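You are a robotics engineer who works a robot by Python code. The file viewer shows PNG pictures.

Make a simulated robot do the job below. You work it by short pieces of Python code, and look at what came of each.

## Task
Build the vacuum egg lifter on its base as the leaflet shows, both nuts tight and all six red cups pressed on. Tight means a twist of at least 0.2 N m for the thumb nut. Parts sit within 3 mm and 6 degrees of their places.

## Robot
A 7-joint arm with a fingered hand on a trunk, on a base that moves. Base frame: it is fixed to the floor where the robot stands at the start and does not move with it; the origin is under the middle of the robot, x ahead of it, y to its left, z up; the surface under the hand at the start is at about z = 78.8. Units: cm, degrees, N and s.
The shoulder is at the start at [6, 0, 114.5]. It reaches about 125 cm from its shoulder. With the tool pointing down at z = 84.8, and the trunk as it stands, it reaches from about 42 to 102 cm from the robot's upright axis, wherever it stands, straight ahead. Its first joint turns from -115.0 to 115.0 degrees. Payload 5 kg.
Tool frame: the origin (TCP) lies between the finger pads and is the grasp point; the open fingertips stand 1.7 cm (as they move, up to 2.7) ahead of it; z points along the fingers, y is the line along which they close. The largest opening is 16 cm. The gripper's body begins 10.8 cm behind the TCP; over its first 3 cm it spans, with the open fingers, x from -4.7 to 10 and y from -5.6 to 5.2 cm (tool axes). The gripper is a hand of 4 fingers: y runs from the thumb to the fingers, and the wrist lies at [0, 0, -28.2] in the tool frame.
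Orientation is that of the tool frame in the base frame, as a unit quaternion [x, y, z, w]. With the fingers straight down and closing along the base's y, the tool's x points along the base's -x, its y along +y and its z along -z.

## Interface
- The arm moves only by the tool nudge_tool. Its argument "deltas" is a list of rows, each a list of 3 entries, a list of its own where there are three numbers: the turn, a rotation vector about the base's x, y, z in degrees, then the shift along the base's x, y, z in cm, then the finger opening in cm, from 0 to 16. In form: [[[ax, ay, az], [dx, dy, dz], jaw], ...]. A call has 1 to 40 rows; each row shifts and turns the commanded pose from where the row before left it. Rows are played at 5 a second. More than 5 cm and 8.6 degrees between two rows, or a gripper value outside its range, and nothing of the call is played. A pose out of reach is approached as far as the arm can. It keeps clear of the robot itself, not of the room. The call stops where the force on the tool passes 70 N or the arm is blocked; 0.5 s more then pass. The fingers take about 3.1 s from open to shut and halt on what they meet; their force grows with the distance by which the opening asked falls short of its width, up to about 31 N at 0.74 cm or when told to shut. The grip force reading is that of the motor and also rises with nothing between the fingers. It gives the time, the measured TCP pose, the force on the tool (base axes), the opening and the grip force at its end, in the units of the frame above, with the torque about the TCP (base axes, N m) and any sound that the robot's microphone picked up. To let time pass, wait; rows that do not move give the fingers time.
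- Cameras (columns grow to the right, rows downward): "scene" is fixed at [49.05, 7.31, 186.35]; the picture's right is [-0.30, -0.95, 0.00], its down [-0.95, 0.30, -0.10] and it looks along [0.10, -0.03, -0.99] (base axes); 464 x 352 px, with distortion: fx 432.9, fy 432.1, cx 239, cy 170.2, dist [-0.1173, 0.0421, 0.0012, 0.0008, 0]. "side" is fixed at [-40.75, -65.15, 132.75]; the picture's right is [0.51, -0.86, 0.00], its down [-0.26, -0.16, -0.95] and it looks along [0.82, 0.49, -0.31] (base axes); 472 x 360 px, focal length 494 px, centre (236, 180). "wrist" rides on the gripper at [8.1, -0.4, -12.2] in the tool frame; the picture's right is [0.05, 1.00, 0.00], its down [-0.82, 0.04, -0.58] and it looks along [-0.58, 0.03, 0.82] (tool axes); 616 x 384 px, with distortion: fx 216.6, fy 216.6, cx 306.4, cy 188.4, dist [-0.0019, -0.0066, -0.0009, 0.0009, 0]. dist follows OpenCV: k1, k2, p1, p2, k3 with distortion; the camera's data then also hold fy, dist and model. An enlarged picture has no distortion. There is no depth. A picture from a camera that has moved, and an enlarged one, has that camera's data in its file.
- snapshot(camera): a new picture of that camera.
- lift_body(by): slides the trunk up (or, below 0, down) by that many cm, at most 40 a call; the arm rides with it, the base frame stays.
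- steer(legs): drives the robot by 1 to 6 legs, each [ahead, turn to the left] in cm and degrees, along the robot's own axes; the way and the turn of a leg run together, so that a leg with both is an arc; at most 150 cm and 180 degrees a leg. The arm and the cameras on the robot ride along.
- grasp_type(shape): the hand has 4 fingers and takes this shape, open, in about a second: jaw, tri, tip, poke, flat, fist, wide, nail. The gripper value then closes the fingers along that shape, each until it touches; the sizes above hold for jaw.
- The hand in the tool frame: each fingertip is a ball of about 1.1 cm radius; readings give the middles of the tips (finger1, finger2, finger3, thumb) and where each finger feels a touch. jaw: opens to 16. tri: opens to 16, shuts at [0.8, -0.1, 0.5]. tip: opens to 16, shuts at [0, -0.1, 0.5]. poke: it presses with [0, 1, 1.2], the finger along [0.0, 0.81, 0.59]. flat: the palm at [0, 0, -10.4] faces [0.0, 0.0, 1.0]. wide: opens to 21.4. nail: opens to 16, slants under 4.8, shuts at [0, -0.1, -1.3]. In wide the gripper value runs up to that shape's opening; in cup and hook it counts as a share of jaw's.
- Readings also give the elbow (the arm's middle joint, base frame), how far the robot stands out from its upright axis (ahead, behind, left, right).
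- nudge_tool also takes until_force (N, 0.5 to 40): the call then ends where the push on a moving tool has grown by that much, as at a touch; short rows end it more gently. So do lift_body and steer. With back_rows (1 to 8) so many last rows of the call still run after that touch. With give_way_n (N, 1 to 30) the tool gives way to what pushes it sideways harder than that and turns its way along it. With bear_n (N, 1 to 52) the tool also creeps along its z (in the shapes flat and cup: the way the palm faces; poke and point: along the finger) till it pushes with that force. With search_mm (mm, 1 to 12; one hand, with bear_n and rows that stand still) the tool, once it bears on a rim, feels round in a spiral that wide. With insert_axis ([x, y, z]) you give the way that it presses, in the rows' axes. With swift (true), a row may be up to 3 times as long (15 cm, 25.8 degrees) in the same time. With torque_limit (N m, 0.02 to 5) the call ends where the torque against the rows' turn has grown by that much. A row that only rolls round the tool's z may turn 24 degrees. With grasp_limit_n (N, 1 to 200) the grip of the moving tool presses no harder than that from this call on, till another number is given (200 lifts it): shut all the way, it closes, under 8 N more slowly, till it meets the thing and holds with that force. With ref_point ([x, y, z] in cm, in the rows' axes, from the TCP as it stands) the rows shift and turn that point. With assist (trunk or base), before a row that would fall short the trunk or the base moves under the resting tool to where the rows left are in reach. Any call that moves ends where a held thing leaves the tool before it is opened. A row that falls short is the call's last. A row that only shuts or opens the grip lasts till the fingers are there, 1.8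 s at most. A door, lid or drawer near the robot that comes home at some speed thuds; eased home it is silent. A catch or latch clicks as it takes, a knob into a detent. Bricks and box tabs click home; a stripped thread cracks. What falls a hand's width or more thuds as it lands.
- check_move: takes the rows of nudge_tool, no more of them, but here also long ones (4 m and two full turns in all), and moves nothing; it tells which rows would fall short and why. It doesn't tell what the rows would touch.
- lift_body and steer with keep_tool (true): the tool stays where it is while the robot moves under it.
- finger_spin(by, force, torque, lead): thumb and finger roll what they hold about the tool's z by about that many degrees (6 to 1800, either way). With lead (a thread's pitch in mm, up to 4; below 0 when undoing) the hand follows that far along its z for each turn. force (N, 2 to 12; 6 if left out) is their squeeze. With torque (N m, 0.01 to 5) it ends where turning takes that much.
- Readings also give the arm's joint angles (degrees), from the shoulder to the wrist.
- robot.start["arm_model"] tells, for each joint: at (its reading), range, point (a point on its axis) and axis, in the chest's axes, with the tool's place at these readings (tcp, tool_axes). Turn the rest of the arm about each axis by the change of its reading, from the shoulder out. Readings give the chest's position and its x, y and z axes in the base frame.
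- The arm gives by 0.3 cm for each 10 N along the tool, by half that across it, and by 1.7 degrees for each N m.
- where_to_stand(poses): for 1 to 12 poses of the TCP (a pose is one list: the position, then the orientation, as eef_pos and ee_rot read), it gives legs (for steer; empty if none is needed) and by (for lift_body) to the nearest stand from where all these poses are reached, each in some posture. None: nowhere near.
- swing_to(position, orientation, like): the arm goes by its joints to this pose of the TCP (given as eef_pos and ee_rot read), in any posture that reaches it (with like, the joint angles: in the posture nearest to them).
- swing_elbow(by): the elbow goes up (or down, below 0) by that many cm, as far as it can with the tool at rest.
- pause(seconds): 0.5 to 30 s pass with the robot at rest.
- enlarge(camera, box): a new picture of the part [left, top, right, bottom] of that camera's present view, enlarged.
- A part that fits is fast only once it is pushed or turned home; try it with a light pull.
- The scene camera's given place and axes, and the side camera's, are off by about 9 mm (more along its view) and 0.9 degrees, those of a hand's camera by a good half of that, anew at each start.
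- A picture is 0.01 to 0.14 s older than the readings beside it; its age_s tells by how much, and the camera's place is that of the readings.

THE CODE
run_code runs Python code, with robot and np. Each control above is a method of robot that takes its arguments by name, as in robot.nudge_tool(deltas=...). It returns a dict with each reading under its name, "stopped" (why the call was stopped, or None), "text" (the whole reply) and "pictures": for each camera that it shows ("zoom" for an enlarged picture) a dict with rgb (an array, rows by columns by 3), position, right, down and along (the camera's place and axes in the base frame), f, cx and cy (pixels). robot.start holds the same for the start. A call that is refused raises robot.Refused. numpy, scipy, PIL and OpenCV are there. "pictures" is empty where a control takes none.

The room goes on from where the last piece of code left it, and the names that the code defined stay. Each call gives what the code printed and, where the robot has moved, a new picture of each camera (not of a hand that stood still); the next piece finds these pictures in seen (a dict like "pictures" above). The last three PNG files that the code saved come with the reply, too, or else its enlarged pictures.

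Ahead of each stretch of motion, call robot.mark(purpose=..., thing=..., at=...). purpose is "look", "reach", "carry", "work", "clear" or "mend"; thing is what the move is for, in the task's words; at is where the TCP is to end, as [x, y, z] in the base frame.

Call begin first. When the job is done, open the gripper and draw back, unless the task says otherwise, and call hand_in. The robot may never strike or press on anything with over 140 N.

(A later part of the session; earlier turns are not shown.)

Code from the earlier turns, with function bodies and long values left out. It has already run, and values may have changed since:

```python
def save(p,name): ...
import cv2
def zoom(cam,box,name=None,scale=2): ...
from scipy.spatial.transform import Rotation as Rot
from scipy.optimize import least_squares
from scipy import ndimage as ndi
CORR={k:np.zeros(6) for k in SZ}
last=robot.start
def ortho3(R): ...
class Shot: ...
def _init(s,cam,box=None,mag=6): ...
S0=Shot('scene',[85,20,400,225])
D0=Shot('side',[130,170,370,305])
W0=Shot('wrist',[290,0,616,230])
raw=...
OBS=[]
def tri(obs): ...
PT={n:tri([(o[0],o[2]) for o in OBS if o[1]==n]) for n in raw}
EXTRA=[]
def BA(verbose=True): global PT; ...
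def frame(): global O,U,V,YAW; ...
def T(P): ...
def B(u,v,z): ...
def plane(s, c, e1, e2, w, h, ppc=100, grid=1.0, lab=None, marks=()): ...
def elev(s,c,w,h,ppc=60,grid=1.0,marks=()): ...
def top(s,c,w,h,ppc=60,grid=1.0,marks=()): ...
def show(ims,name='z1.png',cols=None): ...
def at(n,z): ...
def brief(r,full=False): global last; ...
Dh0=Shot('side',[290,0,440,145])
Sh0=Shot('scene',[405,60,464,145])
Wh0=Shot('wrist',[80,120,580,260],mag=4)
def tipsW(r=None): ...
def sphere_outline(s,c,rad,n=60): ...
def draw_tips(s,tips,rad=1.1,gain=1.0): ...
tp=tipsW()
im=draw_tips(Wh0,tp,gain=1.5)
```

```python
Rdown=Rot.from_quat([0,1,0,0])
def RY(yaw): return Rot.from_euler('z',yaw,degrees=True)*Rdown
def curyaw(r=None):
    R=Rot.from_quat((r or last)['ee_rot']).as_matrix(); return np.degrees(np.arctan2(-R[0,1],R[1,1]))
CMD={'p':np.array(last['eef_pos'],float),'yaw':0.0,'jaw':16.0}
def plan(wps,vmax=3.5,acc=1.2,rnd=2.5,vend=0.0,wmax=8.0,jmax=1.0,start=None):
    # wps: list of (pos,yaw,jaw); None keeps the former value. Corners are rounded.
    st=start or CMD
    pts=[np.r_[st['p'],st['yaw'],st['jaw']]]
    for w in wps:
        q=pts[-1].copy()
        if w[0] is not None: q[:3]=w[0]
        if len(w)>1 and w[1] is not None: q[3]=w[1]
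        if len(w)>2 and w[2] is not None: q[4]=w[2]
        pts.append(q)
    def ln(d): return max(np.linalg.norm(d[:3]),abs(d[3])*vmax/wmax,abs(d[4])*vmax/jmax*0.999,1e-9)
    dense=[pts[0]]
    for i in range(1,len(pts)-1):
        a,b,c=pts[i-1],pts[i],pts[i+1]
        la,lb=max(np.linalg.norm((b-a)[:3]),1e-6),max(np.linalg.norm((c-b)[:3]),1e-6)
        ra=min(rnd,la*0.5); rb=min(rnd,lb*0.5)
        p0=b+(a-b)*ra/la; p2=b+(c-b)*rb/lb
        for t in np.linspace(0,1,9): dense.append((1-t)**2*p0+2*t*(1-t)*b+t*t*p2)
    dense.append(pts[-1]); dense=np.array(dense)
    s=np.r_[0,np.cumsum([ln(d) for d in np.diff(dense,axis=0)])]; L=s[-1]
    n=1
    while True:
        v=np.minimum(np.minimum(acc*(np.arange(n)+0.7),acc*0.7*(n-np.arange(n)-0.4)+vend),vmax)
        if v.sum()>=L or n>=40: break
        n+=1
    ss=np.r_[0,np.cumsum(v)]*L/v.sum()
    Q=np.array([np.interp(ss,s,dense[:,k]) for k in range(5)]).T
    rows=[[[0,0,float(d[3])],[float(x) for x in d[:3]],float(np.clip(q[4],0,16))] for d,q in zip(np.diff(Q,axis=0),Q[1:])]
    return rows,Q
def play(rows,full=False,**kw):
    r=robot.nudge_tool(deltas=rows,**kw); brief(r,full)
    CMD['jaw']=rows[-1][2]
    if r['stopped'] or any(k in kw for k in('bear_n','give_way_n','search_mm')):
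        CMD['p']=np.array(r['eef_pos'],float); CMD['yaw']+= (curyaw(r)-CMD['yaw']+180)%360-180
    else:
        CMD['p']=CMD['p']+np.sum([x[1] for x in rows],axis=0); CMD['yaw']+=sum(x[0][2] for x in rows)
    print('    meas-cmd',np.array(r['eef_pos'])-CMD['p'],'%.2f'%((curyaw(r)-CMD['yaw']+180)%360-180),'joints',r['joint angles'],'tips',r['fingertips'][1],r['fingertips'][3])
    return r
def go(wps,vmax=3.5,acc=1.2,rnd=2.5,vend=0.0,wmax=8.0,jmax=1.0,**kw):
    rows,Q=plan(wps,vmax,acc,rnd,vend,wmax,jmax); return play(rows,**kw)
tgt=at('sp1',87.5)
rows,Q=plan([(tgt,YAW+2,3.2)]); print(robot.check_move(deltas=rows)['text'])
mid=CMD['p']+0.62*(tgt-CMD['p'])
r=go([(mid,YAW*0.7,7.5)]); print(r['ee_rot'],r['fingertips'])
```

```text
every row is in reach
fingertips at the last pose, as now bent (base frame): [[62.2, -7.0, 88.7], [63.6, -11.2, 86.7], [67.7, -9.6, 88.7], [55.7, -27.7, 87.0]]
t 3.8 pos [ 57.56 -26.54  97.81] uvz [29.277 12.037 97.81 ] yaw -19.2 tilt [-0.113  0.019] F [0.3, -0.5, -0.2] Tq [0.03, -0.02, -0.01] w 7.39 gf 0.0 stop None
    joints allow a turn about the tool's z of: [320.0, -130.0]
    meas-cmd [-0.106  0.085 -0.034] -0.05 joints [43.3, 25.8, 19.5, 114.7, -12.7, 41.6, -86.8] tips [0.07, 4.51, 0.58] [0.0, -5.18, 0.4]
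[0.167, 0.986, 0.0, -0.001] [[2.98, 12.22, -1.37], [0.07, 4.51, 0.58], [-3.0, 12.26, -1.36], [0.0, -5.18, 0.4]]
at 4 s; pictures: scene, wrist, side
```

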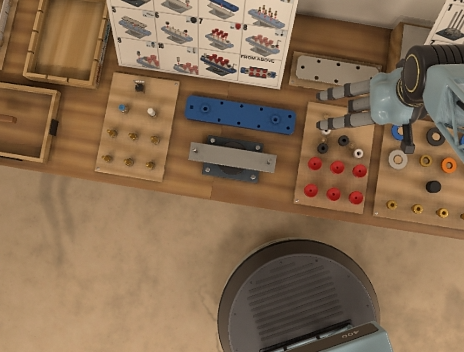

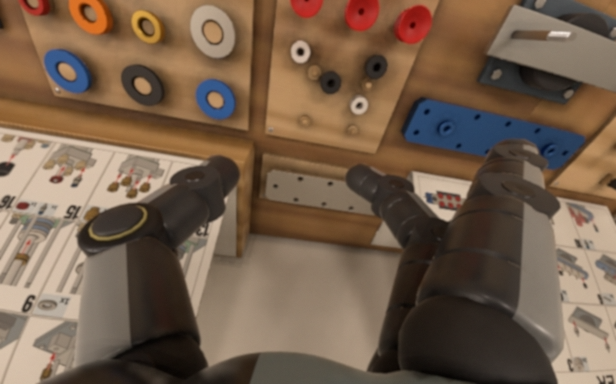

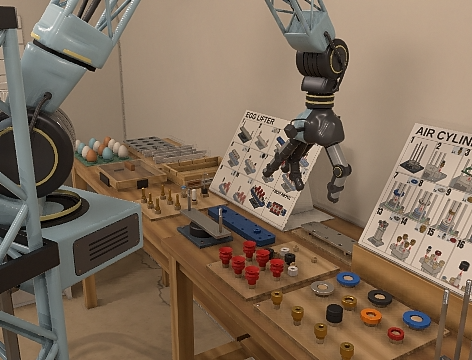

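```python
def fitc(s,c,rad,search=0.4,band=0.06,fixr=False,sig=None,arc=None,pol=0):
    c=np.array(c,float); ppc=100
    # resolution of this camera at the point
    res=np.linalg.norm(s.proj(c+0.1*U)-s.proj(c))+np.linalg.norm(s.proj(c+0.1*V)-s.proj(c)); res=0.2/res
    sig=sig or max(0.012,res*0.6)
    h=rad+search+0.3; n=int(2*h*ppc); a=(np.arange(n)-(n-1)/2)/ppc
    P=c+a[None,:,None]*np.array([1,0,0])+a[:,None,None]*np.array([0,1,0])
    raw_=s.sample(P).astype(np.float32)
    im=np.sqrt(raw_+4)
    gx=np.stack([ndi.gaussian_filter(im[...,k],sig*ppc,order=(0,1)) for k in range(3)],-1)
    gy=np.stack([ndi.gaussian_filter(im[...,k],sig*ppc,order=(1,0)) for k in range(3)],-1)
    th=np.linspace(0,2*np.pi,72,endpoint=False)
    if arc is not None: th=np.radians(np.linspace(arc[0],arc[1],60))
    ct,st=np.cos(th),np.sin(th)
    def G(x,y,ct,st):
        xi=(x*ppc+(n-1)/2).astype(np.float32); yi=(y*ppc+(n-1)/2).astype(np.float32)
        g=cv2.remap(gx,xi,yi,cv2.INTER_LINEAR)*ct[...,None]+cv2.remap(gy,xi,yi,cv2.INTER_LINEAR)*st[...,None]
        m=np.linalg.norm(g,axis=-1)
        return m if pol==0 else m*(g.sum(-1)*pol>0)
    o=np.arange(-search,search+1e-6,0.02); ox,oy=[q.ravel() for q in np.meshgrid(o,o)]
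    sc=np.sqrt(G(ox[:,None]+rad*ct,oy[:,None]+rad*st,ct[None]+0*ox[:,None],st[None]+0*ox[:,None])).mean(1)
    k=sc.argmax(); x,y,r=ox[k],oy[k],rad
    for it in range(3):
        rr=r+np.arange(-band,band+1e-6,0.004)
        g=G(x+ct[:,None]*rr,y+st[:,None]*rr,ct[:,None]+0*rr,st[:,None]+0*rr)
        j=g.argmax(1); w=g.max(1); ok=(j>0)&(j<len(rr)-1)&(w>0.15*np.median(w))
        ex,ey=x+ct*rr[j],y+st*rr[j]
        if ok.sum()<10: return None
        f=lambda q:(np.hypot(ex[ok]-q[0],ey[ok]-q[1])-(rad if fixr else q[2]))
        so=least_squares(f,[x,y,r],loss='cauchy',f_scale=max(0.008,res*0.3)); x,y=so.x[:2]; r=rad if fixr else so.x[2]
    e=np.abs(f(so.x)); inl=(e<max(0.02,res*0.7)).sum()/len(th)
    cc=c+[x,y,0]
    return dict(c=cc,r=r,inl=inl,uv=s.proj(cc),res=res)
def circ_img(s,c,fits,w=3,ppc=60,gain=1.3):
    im=top(s,c,w,w,ppc,grid=None); im=np.ascontiguousarray((255*(im/255.)**(1/gain)).astype(np.uint8))
    for f in fits:
        if f is None: continue
        for t in np.linspace(0,2*np.pi,24,endpoint=False):
            q=s.back(s.proj(f['c']+f['r']*np.array([np.cos(t),np.sin(t),0])),c[2])-c
            im[int(np.clip((w/2-q@V)*ppc,0,im.shape[0]-1)),int(np.clip((q@U+w/2)*ppc,0,im.shape[1]-1))]=(0,255,0)
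    return im
W1=Shot('wrist',[255,0,616,220]); Dh1=Shot('side',[265,100,360,210]); Sh1=Shot('scene',[310,70,400,140])
RAD={}
for n in raw:
    if n[0]=='g': RAD[n]=0.5
    if n[:2] in('bB','bF','bE'): RAD[n]=0.42
    if n[0]=='c': RAD[n]=1.6
    if n[:2]=='sp': RAD[n]=0.55
    if n[:4]=='boss': RAD[n]=0.55
    if n[:3]=='nut': RAD[n]=0.53
    if n in('nR1','nR2','nG1','nL1','nL2'): RAD[n]=0.37
ims=[]
for n in ['gF2','bE1','bossR','sp1','nut2','nR1','cB2']:
    for s in (S0,D0,W0,W1):
        f=fitc(s,PT[n],RAD[n],search=0.5 if s is W1 else 0.1); print(n,s.cam,None if f is None else (f['c']-PT[n],round(f['r'],3),round(f['inl'],2)))
        ims.append(circ_img(s,PT[n],[f],w=3.8,ppc=60))
show(ims,'z1.png',8)
```

```text
gF2 scene (array([-0.019, -0.007,  0.   ]), np.float64(0.497), np.float64(0.96))
gF2 side (array([-0.032, -0.006,  0.   ]), np.float64(0.481), np.float64(1.0))
gF2 wrist (array([-0.   ,  0.012,  0.   ]), np.float64(0.474), np.float64(0.97))
gF2 wrist (array([ 0.036, -0.18 ,  0.   ]), np.float64(0.479), np.float64(0.74))
bE1 scene (array([-0.003, -0.001,  0.   ]), np.float64(0.417), np.float64(1.0))
bE1 side (array([0.019, 0.009, 0.   ]), np.float64(0.411), np.float64(1.0))
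bE1 wrist (array([ 0.032, -0.002,  0.   ]), np.float64(0.391), np.float64(1.0))
bE1 wrist (array([ 0.002, -0.109,  0.   ]), np.float64(0.412), np.float64(1.0))
bossR scene (array([0.057, 0.003, 0.   ]), np.float64(0.558), np.float64(0.58))
bossR side (array([0.207, 0.103, 0.   ]), np.float64(0.548), np.float64(0.75))
bossR wrist (array([-0.103, -0.031,  0.   ]), np.float64(0.553), np.float64(0.51))
bossR wrist (array([ 0.085, -0.006,  0.   ]), np.float64(0.548), np.float64(0.79))
sp1 scene (array([ 0.023, -0.057,  0.   ]), np.float64(0.513), np.float64(0.68))
sp1 side (array([0.087, 0.023, 0.   ]), np.float64(0.554), np.float64(0.86))
sp1 wrist (array([0.079, 0.052, 0.   ]), np.float64(0.505), np.float64(0.68))
sp1 wrist (array([ 0.039, -0.104,  0.   ]), np.float64(0.509), np.float64(0.5))
nut2 scene (array([-0.055,  0.02 ,  0.   ]), np.float64(0.497), np.float64(0.68))
nut2 side (array([0.078, 0.061, 0.   ]), np.float64(0.526), np.float64(0.76))
nut2 wrist (array([0.093, 0.093, 0.   ]), np.float64(0.506), np.float64(0.56))
nut2 wrist (array([-0.07 , -0.182,  0.   ]), np.float64(0.504), np.float64(0.61))
nR1 scene (array([ 0.034, -0.016,  0.   ]), np.float64(0.39), np.float64(0.88))
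nR1 side (array([0.005, 0.002, 0.   ]), np.float64(0.387), np.float64(0.88))
nR1 wrist (array([0.03 , 0.006, 0.   ]), np.float64(0.397), np.float64(1.0))
nR1 wrist (array([ 0.018, -0.231,  0.   ]), np.float64(0.392), np.float64(0.86))
cB2 scene (array([-0.021,  0.002,  0.   ]), np.float64(1.61), np.float64(0.79))
cB2 side (array([-0.068, -0.041,  0.   ]), np.float64(1.611), np.float64(0.86))
cB2 wrist (array([ 0.026, -0.038,  0.   ]), np.float64(1.6), np.float64(0.88))
cB2 wrist (array([-0.092, -0.186,  0.   ]), np.float64(1.615), np.float64(0.64))
at 4 s; pictures: z1.png
```

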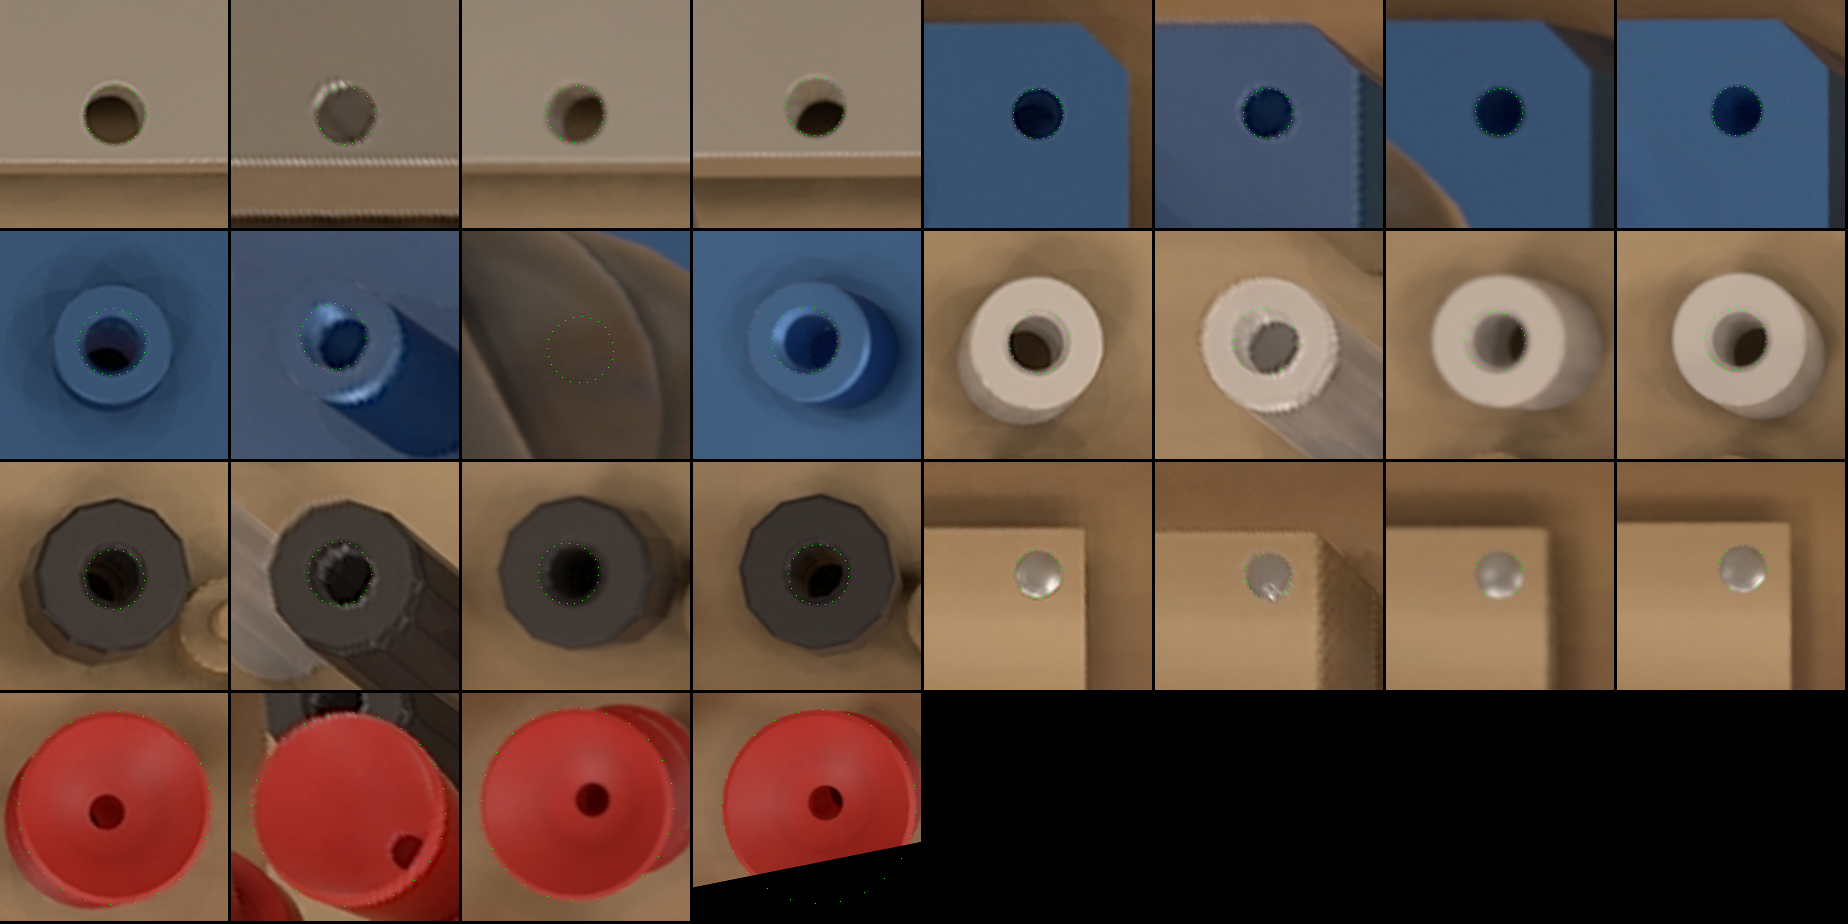

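```python
for n in ['sp1','sp2']: RAD[n]=1.08
for n in ['bossL','bossR']: RAD[n]=0.98
for n in ['nut1','nut2']: RAD[n]=1.26
for n in raw:
    if n[0]=='g': RAD[n]=0.485
    if n[:2] in('bB','bF','bE'): RAD[n]=0.41
    if n in('nR1','nR2','nG1','nL1','nL2'): RAD[n]=0.39
def inview(s,P,rad=0):
    for q in [P+rad*1.1*np.array(d) for d in([1,0,0],[-1,0,0],[0,1,0],[0,-1,0])]:
        p,R=s.pose()
        if (q-p)@R[:,2]<1: return False
        uv=s.proj(q)
        if not(2<uv[0]<s.im.shape[1]-2 and 2<uv[1]<s.im.shape[0]-2): return False
        if s.im[int(uv[1]),int(uv[0])].sum()==0: return False
    return True
def auto(s,names=None,search=0.1,mininl=0.72,skip=(),verbose=True):
    global OBS
    got=[]
    for n in (names or RAD):
        if n in skip or not inview(s,PT[n],RAD[n]): continue
        f=fitc(s,PT[n],RAD[n],search=search)
        if f is None or f['inl']<mininl or abs(f['r']-RAD[n])>0.035+0.01*RAD[n]: continue
        OBS=[o for o in OBS if not(o[0] is s and o[1]==n)]
        sg=max(0.35,0.008/f['res'])*(1 if RAD[n]<0.6 else 1.6)
        OBS.append((s,n,f['uv'],sg)); got.append(n)
    if verbose: print(s.cam,s.t,got)
    return got
auto(S0); auto(D0,skip=['nut1']); auto(W0,skip=['bossR','bossL','bB1','bB2','bB3','bF1','bF2','bF3','bE2','nR2']); auto(W1,search=0.3,skip=['gL','gB1','gF1','nG1'])
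BA(); frame(); print(O,YAW)
for n in ['gL','gR','bB1','bB3','bF1','bF3','bossL','bossR','studL','studR','sp1','sp2','nR1','cB1','cB3']: print(n,PT[n],T(PT[n]))
```

```text
scene 0.0 ['gL', 'gR', 'gB1', 'gB2', 'gB3', 'gF1', 'gF2', 'gF3', 'bB1', 'bB2', 'bB3', 'bF1', 'bF2', 'bF3', 'bE1', 'bE2', 'bossR', 'bossL', 'sp1', 'sp2', 'nut1', 'nut2', 'nR1', 'nR2', 'nG1', 'nL1', 'nL2', 'cB1', 'cB2', 'cB3', 'cF1', 'cF2', 'cF3']
side 0.0 ['gL', 'gB1', 'gB2', 'gB3', 'gF1', 'gF2', 'gF3', 'bB1', 'bB2', 'bB3', 'bF1', 'bF2', 'bF3', 'bE1', 'bE2', 'bossR', 'sp1', 'nut2', 'nR1', 'nR2', 'nG1', 'nL2', 'cB1', 'cB2', 'cB3', 'cF1', 'cF2', 'cF3']
wrist 0.0 ['gB1', 'gB2', 'gB3', 'gF1', 'gF2', 'gF3', 'bE1', 'sp1', 'sp2', 'nut2', 'nR1', 'nG1', 'nL2', 'cB1', 'cB2', 'cB3', 'cF1', 'cF2']
wrist 3.8 ['gB2', 'gB3', 'gF2', 'gF3', 'bB2', 'bB3', 'bF1', 'bF2', 'bF3', 'bE1', 'bE2', 'bossR', 'bossL', 'sp1', 'sp2', 'nut1', 'nut2', 'nR1', 'nL1', 'cB1']
scene [1.445 0.06  0.531] [-1.285 -0.428  0.638] sd [0.261 0.253 0.395] [0.107 0.091 0.161]
side [ 0.134  0.139 -0.061] [ 0.284  0.102 -0.322] sd [0.353 0.293 0.406] [0.041 0.156 0.065]
wrist [0.399 0.162 0.012] [-0.35   0.15   0.025] sd [0.181 0.204 0.287] [0.077 0.106 0.138]
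wrist 0.0 39 rms 1.16 [] [-0.001  0.008  0.02  -0.057  0.008  0.041]
side 0.0 52 rms 0.55 [] 
scene 0.0 55 rms 0.39 [] 
wrist 3.8 20 rms 0.25 [] [ 0.003 -0.002 -0.018  0.049 -0.037 -0.04 ]
sd of first point bB1 [0.197 0.213 0.321]
[60.136  4.724  0.   ] -27.375590599989245
gL [ 76.419 -19.094  80.827] [13.663 25.412 80.827]
gR [ 68.359 -34.683  80.815] [31.213 25.422 80.815]
bB1 [74.18   2.976 80.017] [-4.905 13.275 80.017]
bB3 [69.605 -5.89  80.025] [ 5.071 13.289 80.025]
bF1 [70.278  4.994 80.015] [-4.903  8.882 80.015]
bF3 [65.709 -3.871 80.02 ] [ 5.07   8.901 80.02 ]
bossL [73.959  7.351 80.766] [-8.689 11.067 80.766]
bossR [65.916 -8.251 80.774] [ 8.864 11.099 80.774]
studL [64.171 12.516 88.842] [-8.774  0.    88.842]
studR [56.101 -3.068 88.846] [ 8.774  0.    88.846]
sp1 [ 59.55  -19.45   80.384] [21.736 10.595 80.384]
sp2 [ 51.557 -25.193  80.387] [30.512  6.138 80.387]
nR1 [ 59.7   -32.332  79.025] [33.107 16.652 79.025]
cB1 [ 52.374 -13.493  83.307] [19.746  1.484 83.307]
cB3 [ 47.33  -23.241  83.31 ] [30.722  1.487 83.31 ]
at 4 s; pictures: none, as the robot has not moved
```

```python
def lenprior(c,pt,dd):
    r=[]
    for a,b,L in [('gL','gR',17.6),('bossL','bossR',17.6),('bB1','bB3',10),('bF1','bF3',10),('gB1','gB3',10),('gF1','gF3',10),('cB1','cB3',11),('cF1','cF3',11)]:
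        r.append((np.linalg.norm(pt[a]-pt[b])-L)/0.03)
    return r
EXTRA.append(lenprior); BA(False); frame(); print(PT['sp1'],PT['nR1'],CORR['wrist'])
tgt=at('sp1',84.5)
r=go([(tgt+[0,0,3],YAW+2,3.6),(tgt,YAW+2,3.2)]); print(r['fingertips'])
W2=Shot('wrist',[200,0,616,260]); Dh2=Shot('side',[225,160,345,290]); Sh2=Shot('scene',[260,95,380,170])
tp=tipsW()
show([draw_tips(Dh2,tp,gain=1.4),draw_tips(Sh2,tp,gain=1.4)],'z1.png'); im=draw_tips(W2,tp,gain=1.4); show(im[300:1500,200:1300],'z2.png')
```

```text
[ 59.511 -19.402  80.313] [ 59.662 -32.313  78.952] [ 0.408  0.115 -0.039 -0.006  0.003  0.   ]
t 5.9 pos [ 59.31 -19.34  84.32] uvz [21.825 10.412 84.32 ] yaw -25.4 tilt [-0.112  0.025] F [0.1, -0.3, -1.0] Tq [0.02, -0.01, -0.04] w 3.0 gf 0.2 stop None
    joints allow a turn about the tool's z of: [310.0, -140.0]
    meas-cmd [-0.201  0.062 -0.18 ] -0.06 joints [30.5, 37.0, 12.8, 118.0, -17.1, 26.9, -69.4] tips [0.02, 2.31, 0.47] [-0.04, -2.59, 0.39]
[[2.98, 12.22, -1.37], [0.02, 2.31, 0.47], [-3.0, 12.26, -1.36], [-0.04, -2.59, 0.39]]
at 6 s; pictures: scene, wrist, side, z1.png, z2.png
```

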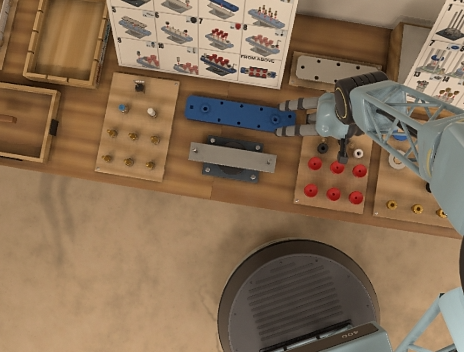

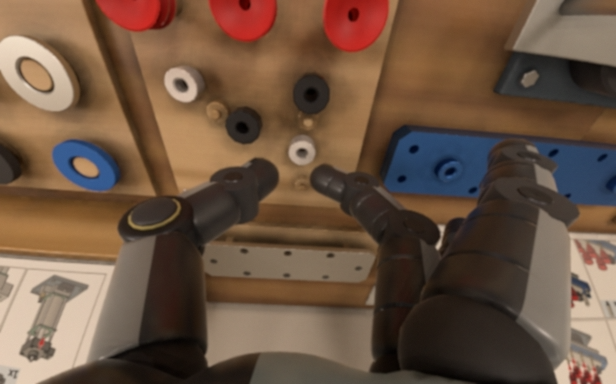

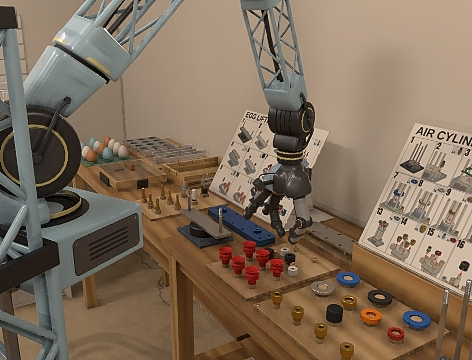

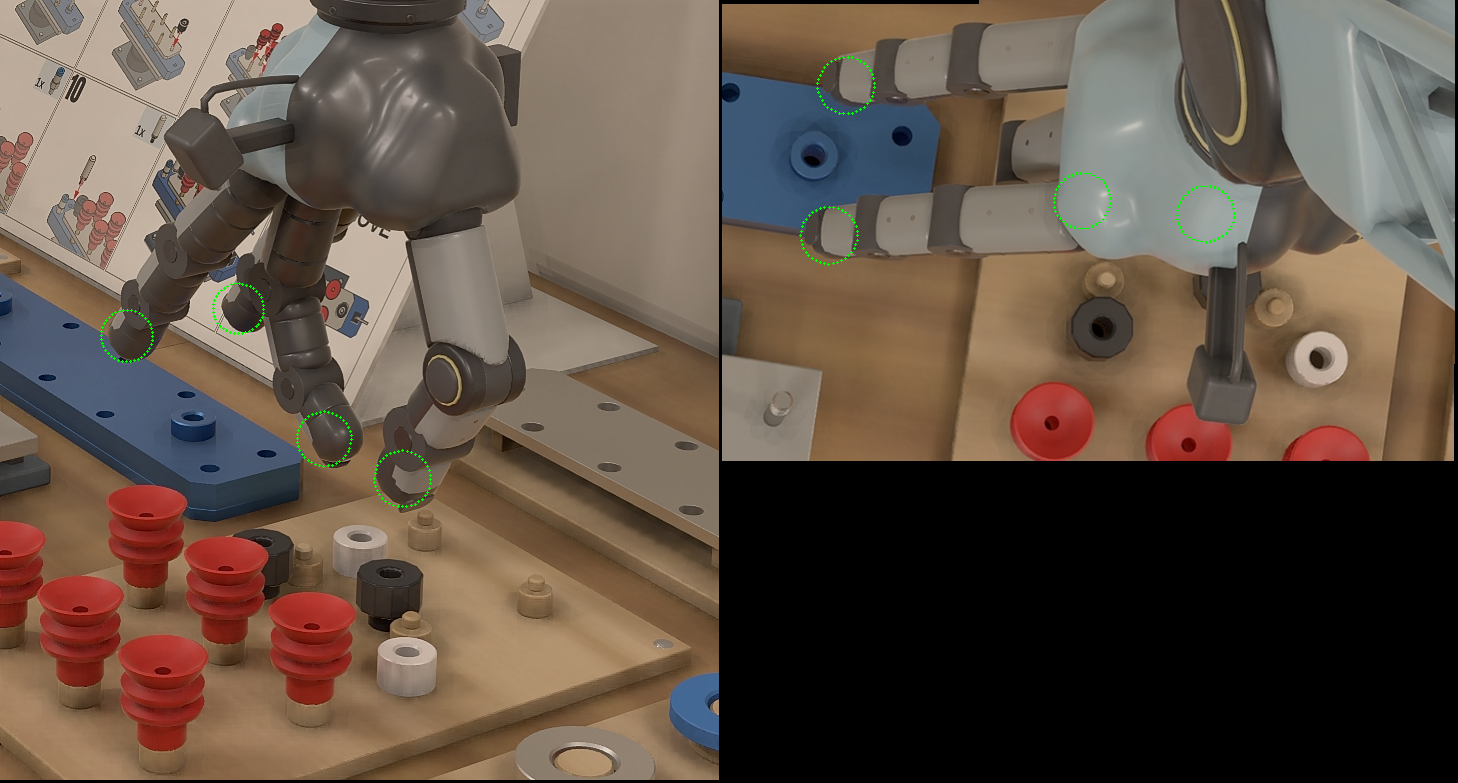

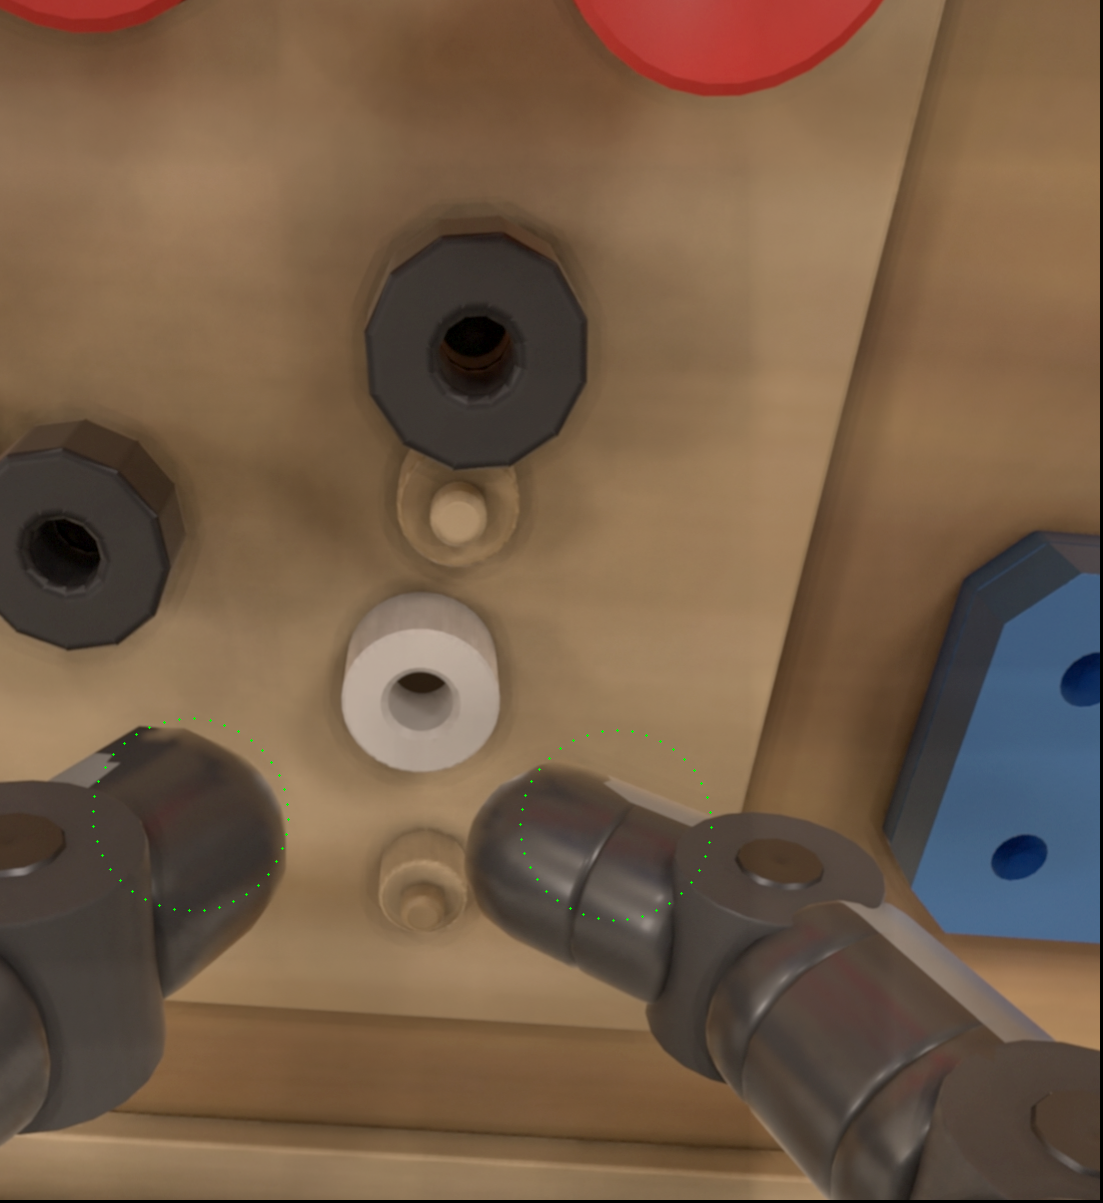

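```python
r=robot.snapshot(camera='wrist'); print(r['text']); print(r.keys())
auto(W2,search=0.3,skip=['gL','gB1','gF1','nG1','bB1','bB2','bB3','bF1','bF2','bF3','bossL','nL1','nL2']); BA(); frame()
print(PT['sp1'],PT['nR1'])
c=tipsW()[[1,3]].mean(0)
def toolplane(s,c,w,h,ppc=100,marks=()):
    # plane x=const of the tool through c; right = tool y, up = -tool z
    t=(c-s.tp)@s.tR
    return plane(s,c,s.tR[:,1],-s.tR[:,2],w,h,ppc,0.5,(t[1],-t[2]),marks)
def gm(im,g=1.6): return np.ascontiguousarray((255*(im/255.)**(1/g)).astype(np.uint8))
show([gm(toolplane(Dh2,c+[0,0,2],11,9,80,tipsW()[[1,3]])),gm(toolplane(W2,c+[0,0,2],11,9,80,tipsW()[[1,3]]))],'z1.png')
```

```text
taken
dict_keys(['stopped', 'text', 'taken', 'pictures'])
wrist 5.9 ['gF2', 'gF3', 'bE1', 'bE2', 'bossR', 'sp1', 'nut1', 'nut2']
scene [1.429 0.138 0.31 ] [-1.289 -0.447  0.647] sd [0.23  0.228 0.315] [0.103 0.087 0.151]
side [ 0.044  0.165 -0.363] [ 0.288  0.107 -0.318] sd [0.339 0.285 0.23 ] [0.04  0.144 0.063]
wrist [ 0.398  0.079 -0.086] [-0.397  0.119  0.025] sd [0.168 0.185 0.266] [0.071 0.098 0.128]
wrist 0.0 39 rms 1.16 [] [-0.006  0.003  0.036 -0.032  0.024  0.047]
side 0.0 52 rms 0.55 [] 
scene 0.0 55 rms 0.39 [] 
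wrist 3.8 20 rms 0.24 [] [ 0.017 -0.011 -0.035  0.082 -0.029 -0.033]
wrist 5.9 8 rms 0.28 [] [-0.008  0.014  0.001 -0.054 -0.011 -0.012]
sd of first point bB1 [0.166 0.143 0.302]
[ 59.483 -19.431  80.346] [ 59.633 -32.338  78.978]
at 6 s; pictures: z1.png
```

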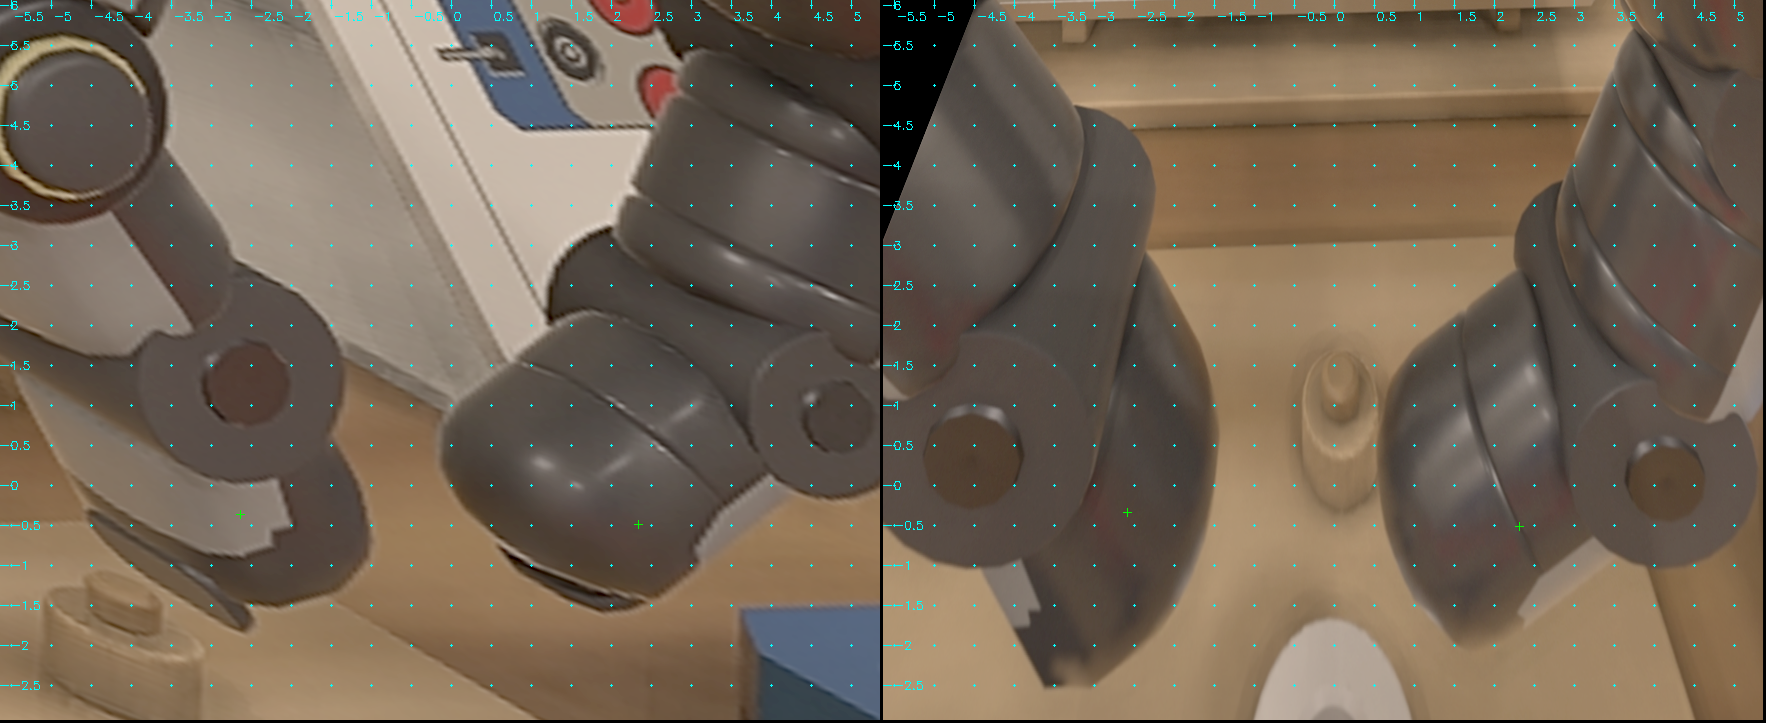

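```python
r=brief(robot.pause(seconds=0.5),True)
W2b=Shot('wrist',[240,140,380,230])
c=tipsW()[[1,3]].mean(0)
show([gm(toolplane(W2b,c+[0,0,0.5],8,6,80,tipsW()[[1,3]]))],'z1.png')
```

```text
t: 6.4
eef_pos: [59.33, -19.3, 84.34]
ee_rot: [0.22, 0.975, 0.0, -0.001]
wrist_force: [-0.2, 1.0, 0.3]
mean force: [0.31, 0.4, -0.08]
torque: [-0.01, -0.03, -0.01]
width: 3.24
gripper_force: 0.1
shape: tip
fingertips: [[3.03, 12.59, -1.49], [0.01, 2.71, 0.64], [-3.01, 12.49, -1.46], [0.07, -2.91, 0.44]]
joint angles: [30.5, 37.0, 12.9, 118.0, -17.1, 26.9, -69.3]
elbow: [35.2, -16.02, 152.04]
trunk travel left (down, up): [-50.0, 49.0]
robot x, y, heading: [0.05, -0.02, 0.2]
stands out: [69.1, 31.0, 35.0, 35.0]
chest position: [-0.08, -0.04, 114.55]
chest axes: [[1.0, 0.0, -0.0001], [0.0, 1.0, 0.0], [0.0001, 0.0, 1.0]]
at 6 s; pictures: scene, wrist, side, z1.png
```

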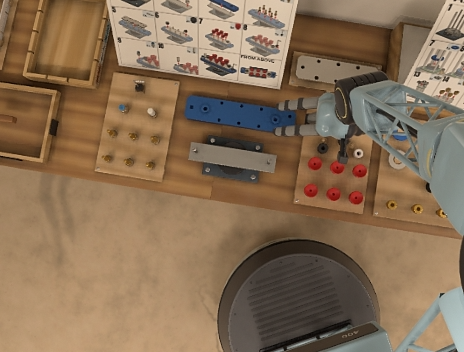

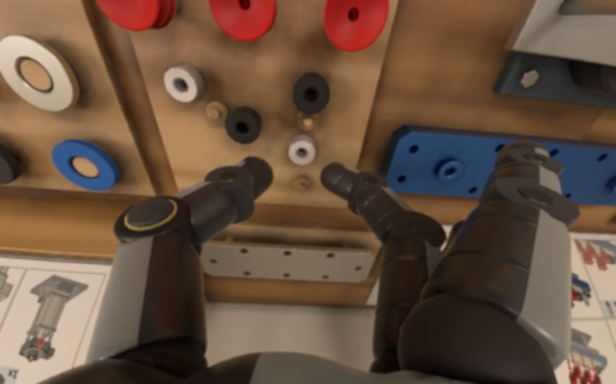

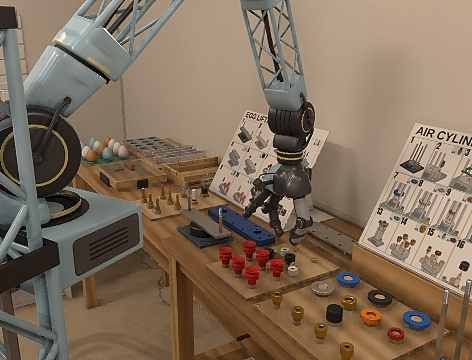

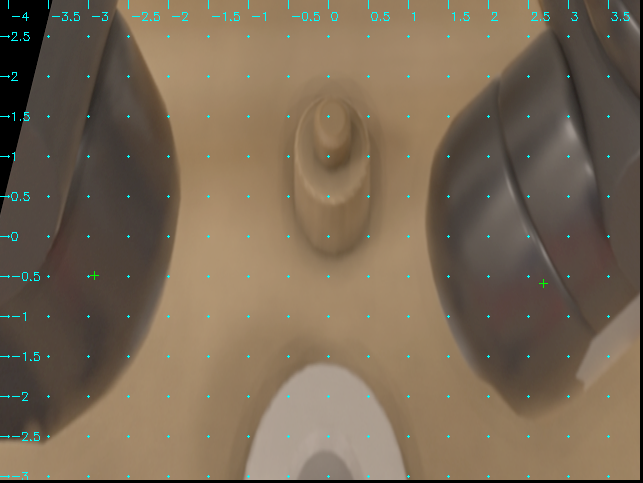

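```python
def meas(): return np.array(last['eef_pos'],float)
def Rm(): return Rot.from_quat(last['ee_rot']).as_matrix()
def sync():
    # treat the measured pose as the start of the next rows
    CMD['p']=meas()
def creep(dz,step=0.1,jaw=None):
    n=max(1,int(round(abs(dz)/step))); j=CMD['jaw'] if jaw is None else jaw
    return [[[0,0,0],[0,0,dz/n],j] for _ in range(n)]
def still(n,jaw=None):
    j=CMD['jaw'] if jaw is None else jaw
    return [[[0,0,0],[0,0,0],j] for _ in range(n)]
sync()
tg=at('sp1',81.2)+0.22*Rm()[:,1]
rows,Q=plan([(tg+[0,0,1.5],),(tg,)],vmax=0.5,acc=0.5,rnd=1,vend=0.1)
r=play(rows+creep(-0.9),until_force=2.5)
W3=Shot('wrist',[240,130,380,230]); Dh3=Shot('side',[250,220,330,290])
show([gm(W3.im,1.3),gm(draw_tips(Dh3,tipsW()),1.3)],'z1.png')
```

```text
t 10.0 pos [ 59.74 -19.32  80.69] uvz [21.572 10.797 80.69 ] yaw -25.4 tilt [-0.112  0.025] F [-0.8, -0.4, 0.5] Tq [-0.03, -0.02, 0.01] w 3.28 gf 0.0 stop stopped in row 15: the force on the tool changed by as much as was asked; the commanded pose now lies on the row's line, as far along as the tool got
    touch: [-, -, -, [-0.49, -3.25, 1.88]] | joints allow a turn about the tool's z of: [310.0, -140.0] | stopped in row 15: the force on the tool changed by as much as was asked; the commanded pose now lies on the row's line, as far along as the tool got
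    meas-cmd [0. 0. 0.] 0.00 joints [29.0, 40.9, 11.1, 117.2, -18.4, 23.7, -68.1] tips [0.01, 2.71, 0.64] [0.07, -2.91, 0.44]
at 10 s; pictures: scene, wrist, side, z1.png
```

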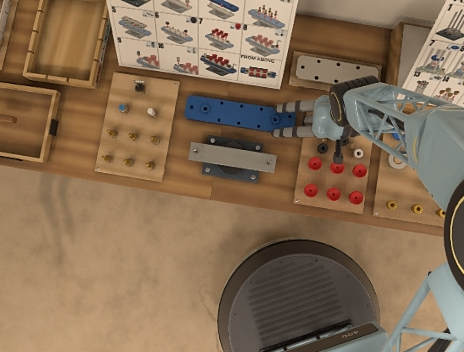

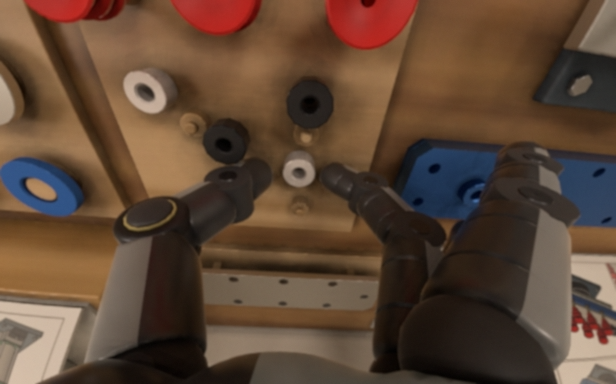

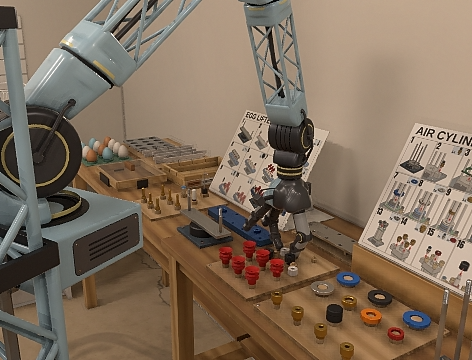

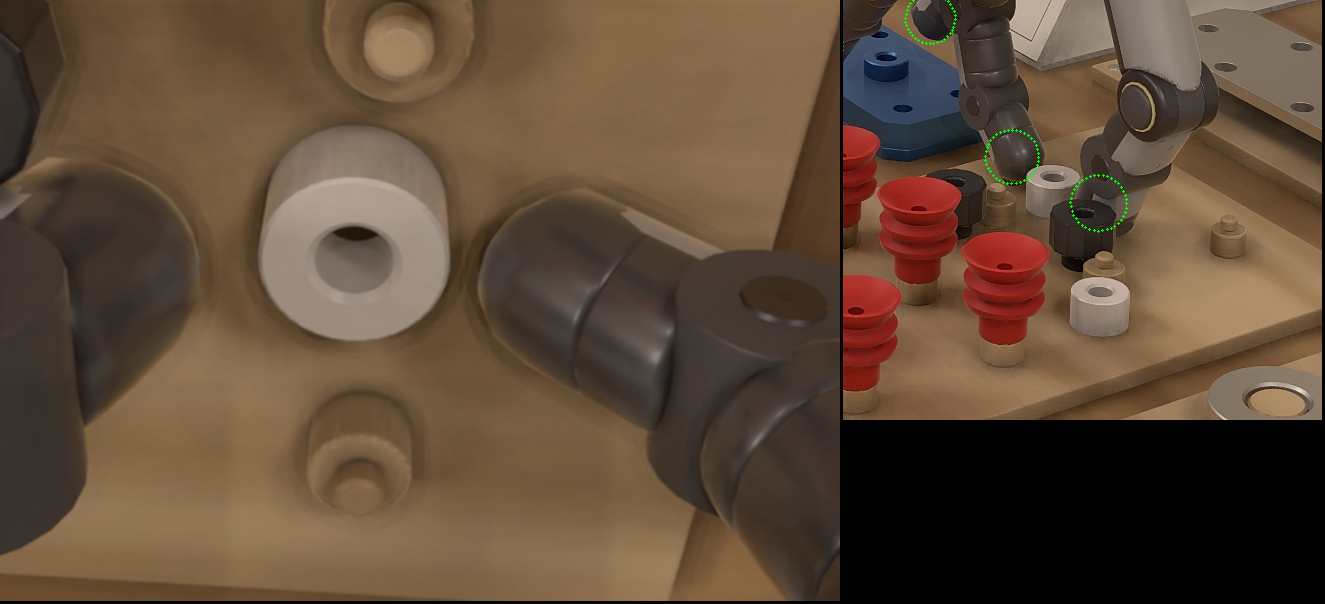

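```python
auto(W3,['sp1'],search=0.3)
print('spacer in tool',(PT['sp1']-meas())@Rm())
d=0.2*Rm()[:,0]+0.15*Rm()[:,1]+np.array([0,0,0.02])
rows=[[[0,0,0],list(d),3.2]]+still(1,0.0)+still(1,0.0)
r=play(rows,grasp_limit_n=8)
W4=Shot('wrist',[250,140,350,204]); Dh4=Shot('side',[250,220,330,290])
show([gm(W4.im,1.3),gm(draw_tips(Dh4,tipsW()),1.3)],'z1.png')
```

```text
wrist 10.0 ['sp1']
spacer in tool [ 0.184 -0.211  0.345]
t 12.0 pos [ 59.61 -19.13  80.68] uvz [21.463 10.595 80.68 ] yaw -25.4 tilt [-0.112  0.025] F [-0.4, 0.2, 1.5] Tq [0.03, -0.03, -0.02] w 1.55 gf 7.7 stop None
    mean force: [-0.45, -0.13, 0.83] | touch: [-, [-0.03, 0.95, 0.64], [-2.99, 10.62, 0.87], [0.0, -1.29, 0.68]] | joints allow a turn about the tool's z of: [310.0, -140.0]
    meas-cmd [-0.014 -0.031 -0.03 ] 0.00 joints [28.7, 40.7, 11.1, 117.5, -18.4, 23.5, -67.8] tips [0.01, 1.7, 0.57] [-0.01, -2.23, 0.41]
at 12 s; pictures: scene, wrist, side, z1.png
```

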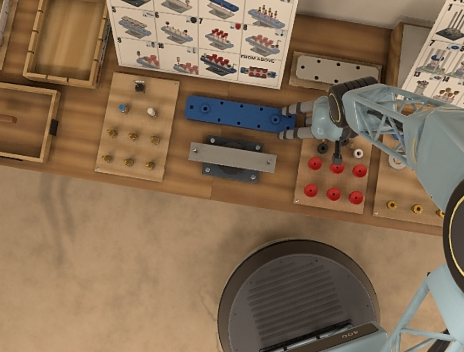

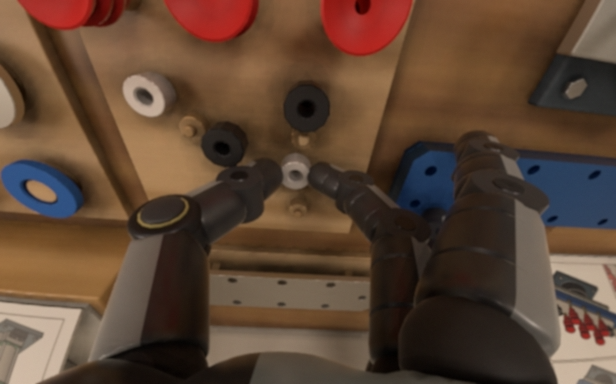

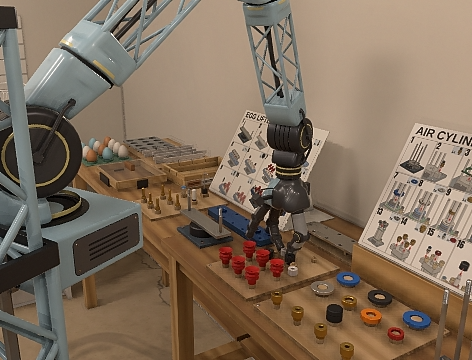

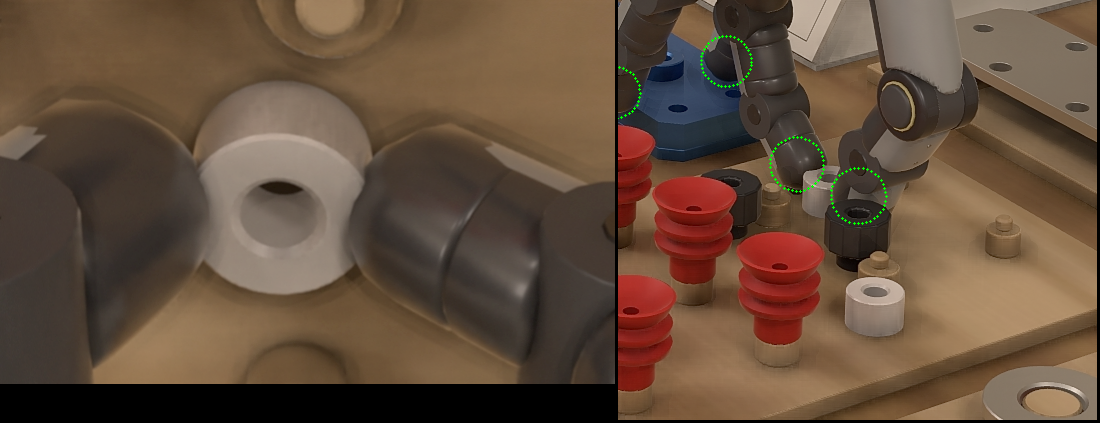

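```python
print(last['fingertips'])
p0=meas(); sync()
robot.mark(purpose='carry',thing='white spacer',at=list(at('studR',83.9)))
zt=PT['studR'][2]
r=go([(p0+[0,0,2.0],)],vmax=0.8,acc=0.5)
print(last['fingertips'])
W5=Shot('wrist',[250,140,350,204]); Dh5=Shot('side',[250,210,330,280])
show([gm(W5.im,1.3),gm(draw_tips(Dh5,tipsW()),1.3)],'z1.png')
```

```text
[[2.94, 10.61, -0.03], [0.01, 1.7, 0.57], [-3.03, 10.55, -0.12], [-0.01, -2.23, 0.41]]
t 13.4 pos [ 59.68 -19.05  82.68] uvz [21.36 10.62 82.68] yaw -25.4 tilt [-0.112  0.025] F [0.2, 0.7, 1.3] Tq [0.03, -0.01, -0.01] w 1.53 gf 7.6 stop None
    touch: [-, [-0.07, 0.92, 0.65], -, [0.12, -1.1, 0.52]] | joints allow a turn about the tool's z of: [310.0, -140.0]
    meas-cmd [0.07 0.08 0.  ] 0.00 joints [29.5, 38.7, 12.1, 117.8, -17.8, 25.4, -68.4] tips [0.01, 1.7, 0.57] [-0.01, -2.23, 0.41]
[[2.99, 9.45, 0.48], [0.01, 1.7, 0.57], [-3.04, 9.55, 0.47], [-0.01, -2.23, 0.41]]
at 13 s; pictures: scene, wrist, side, z1.png
```

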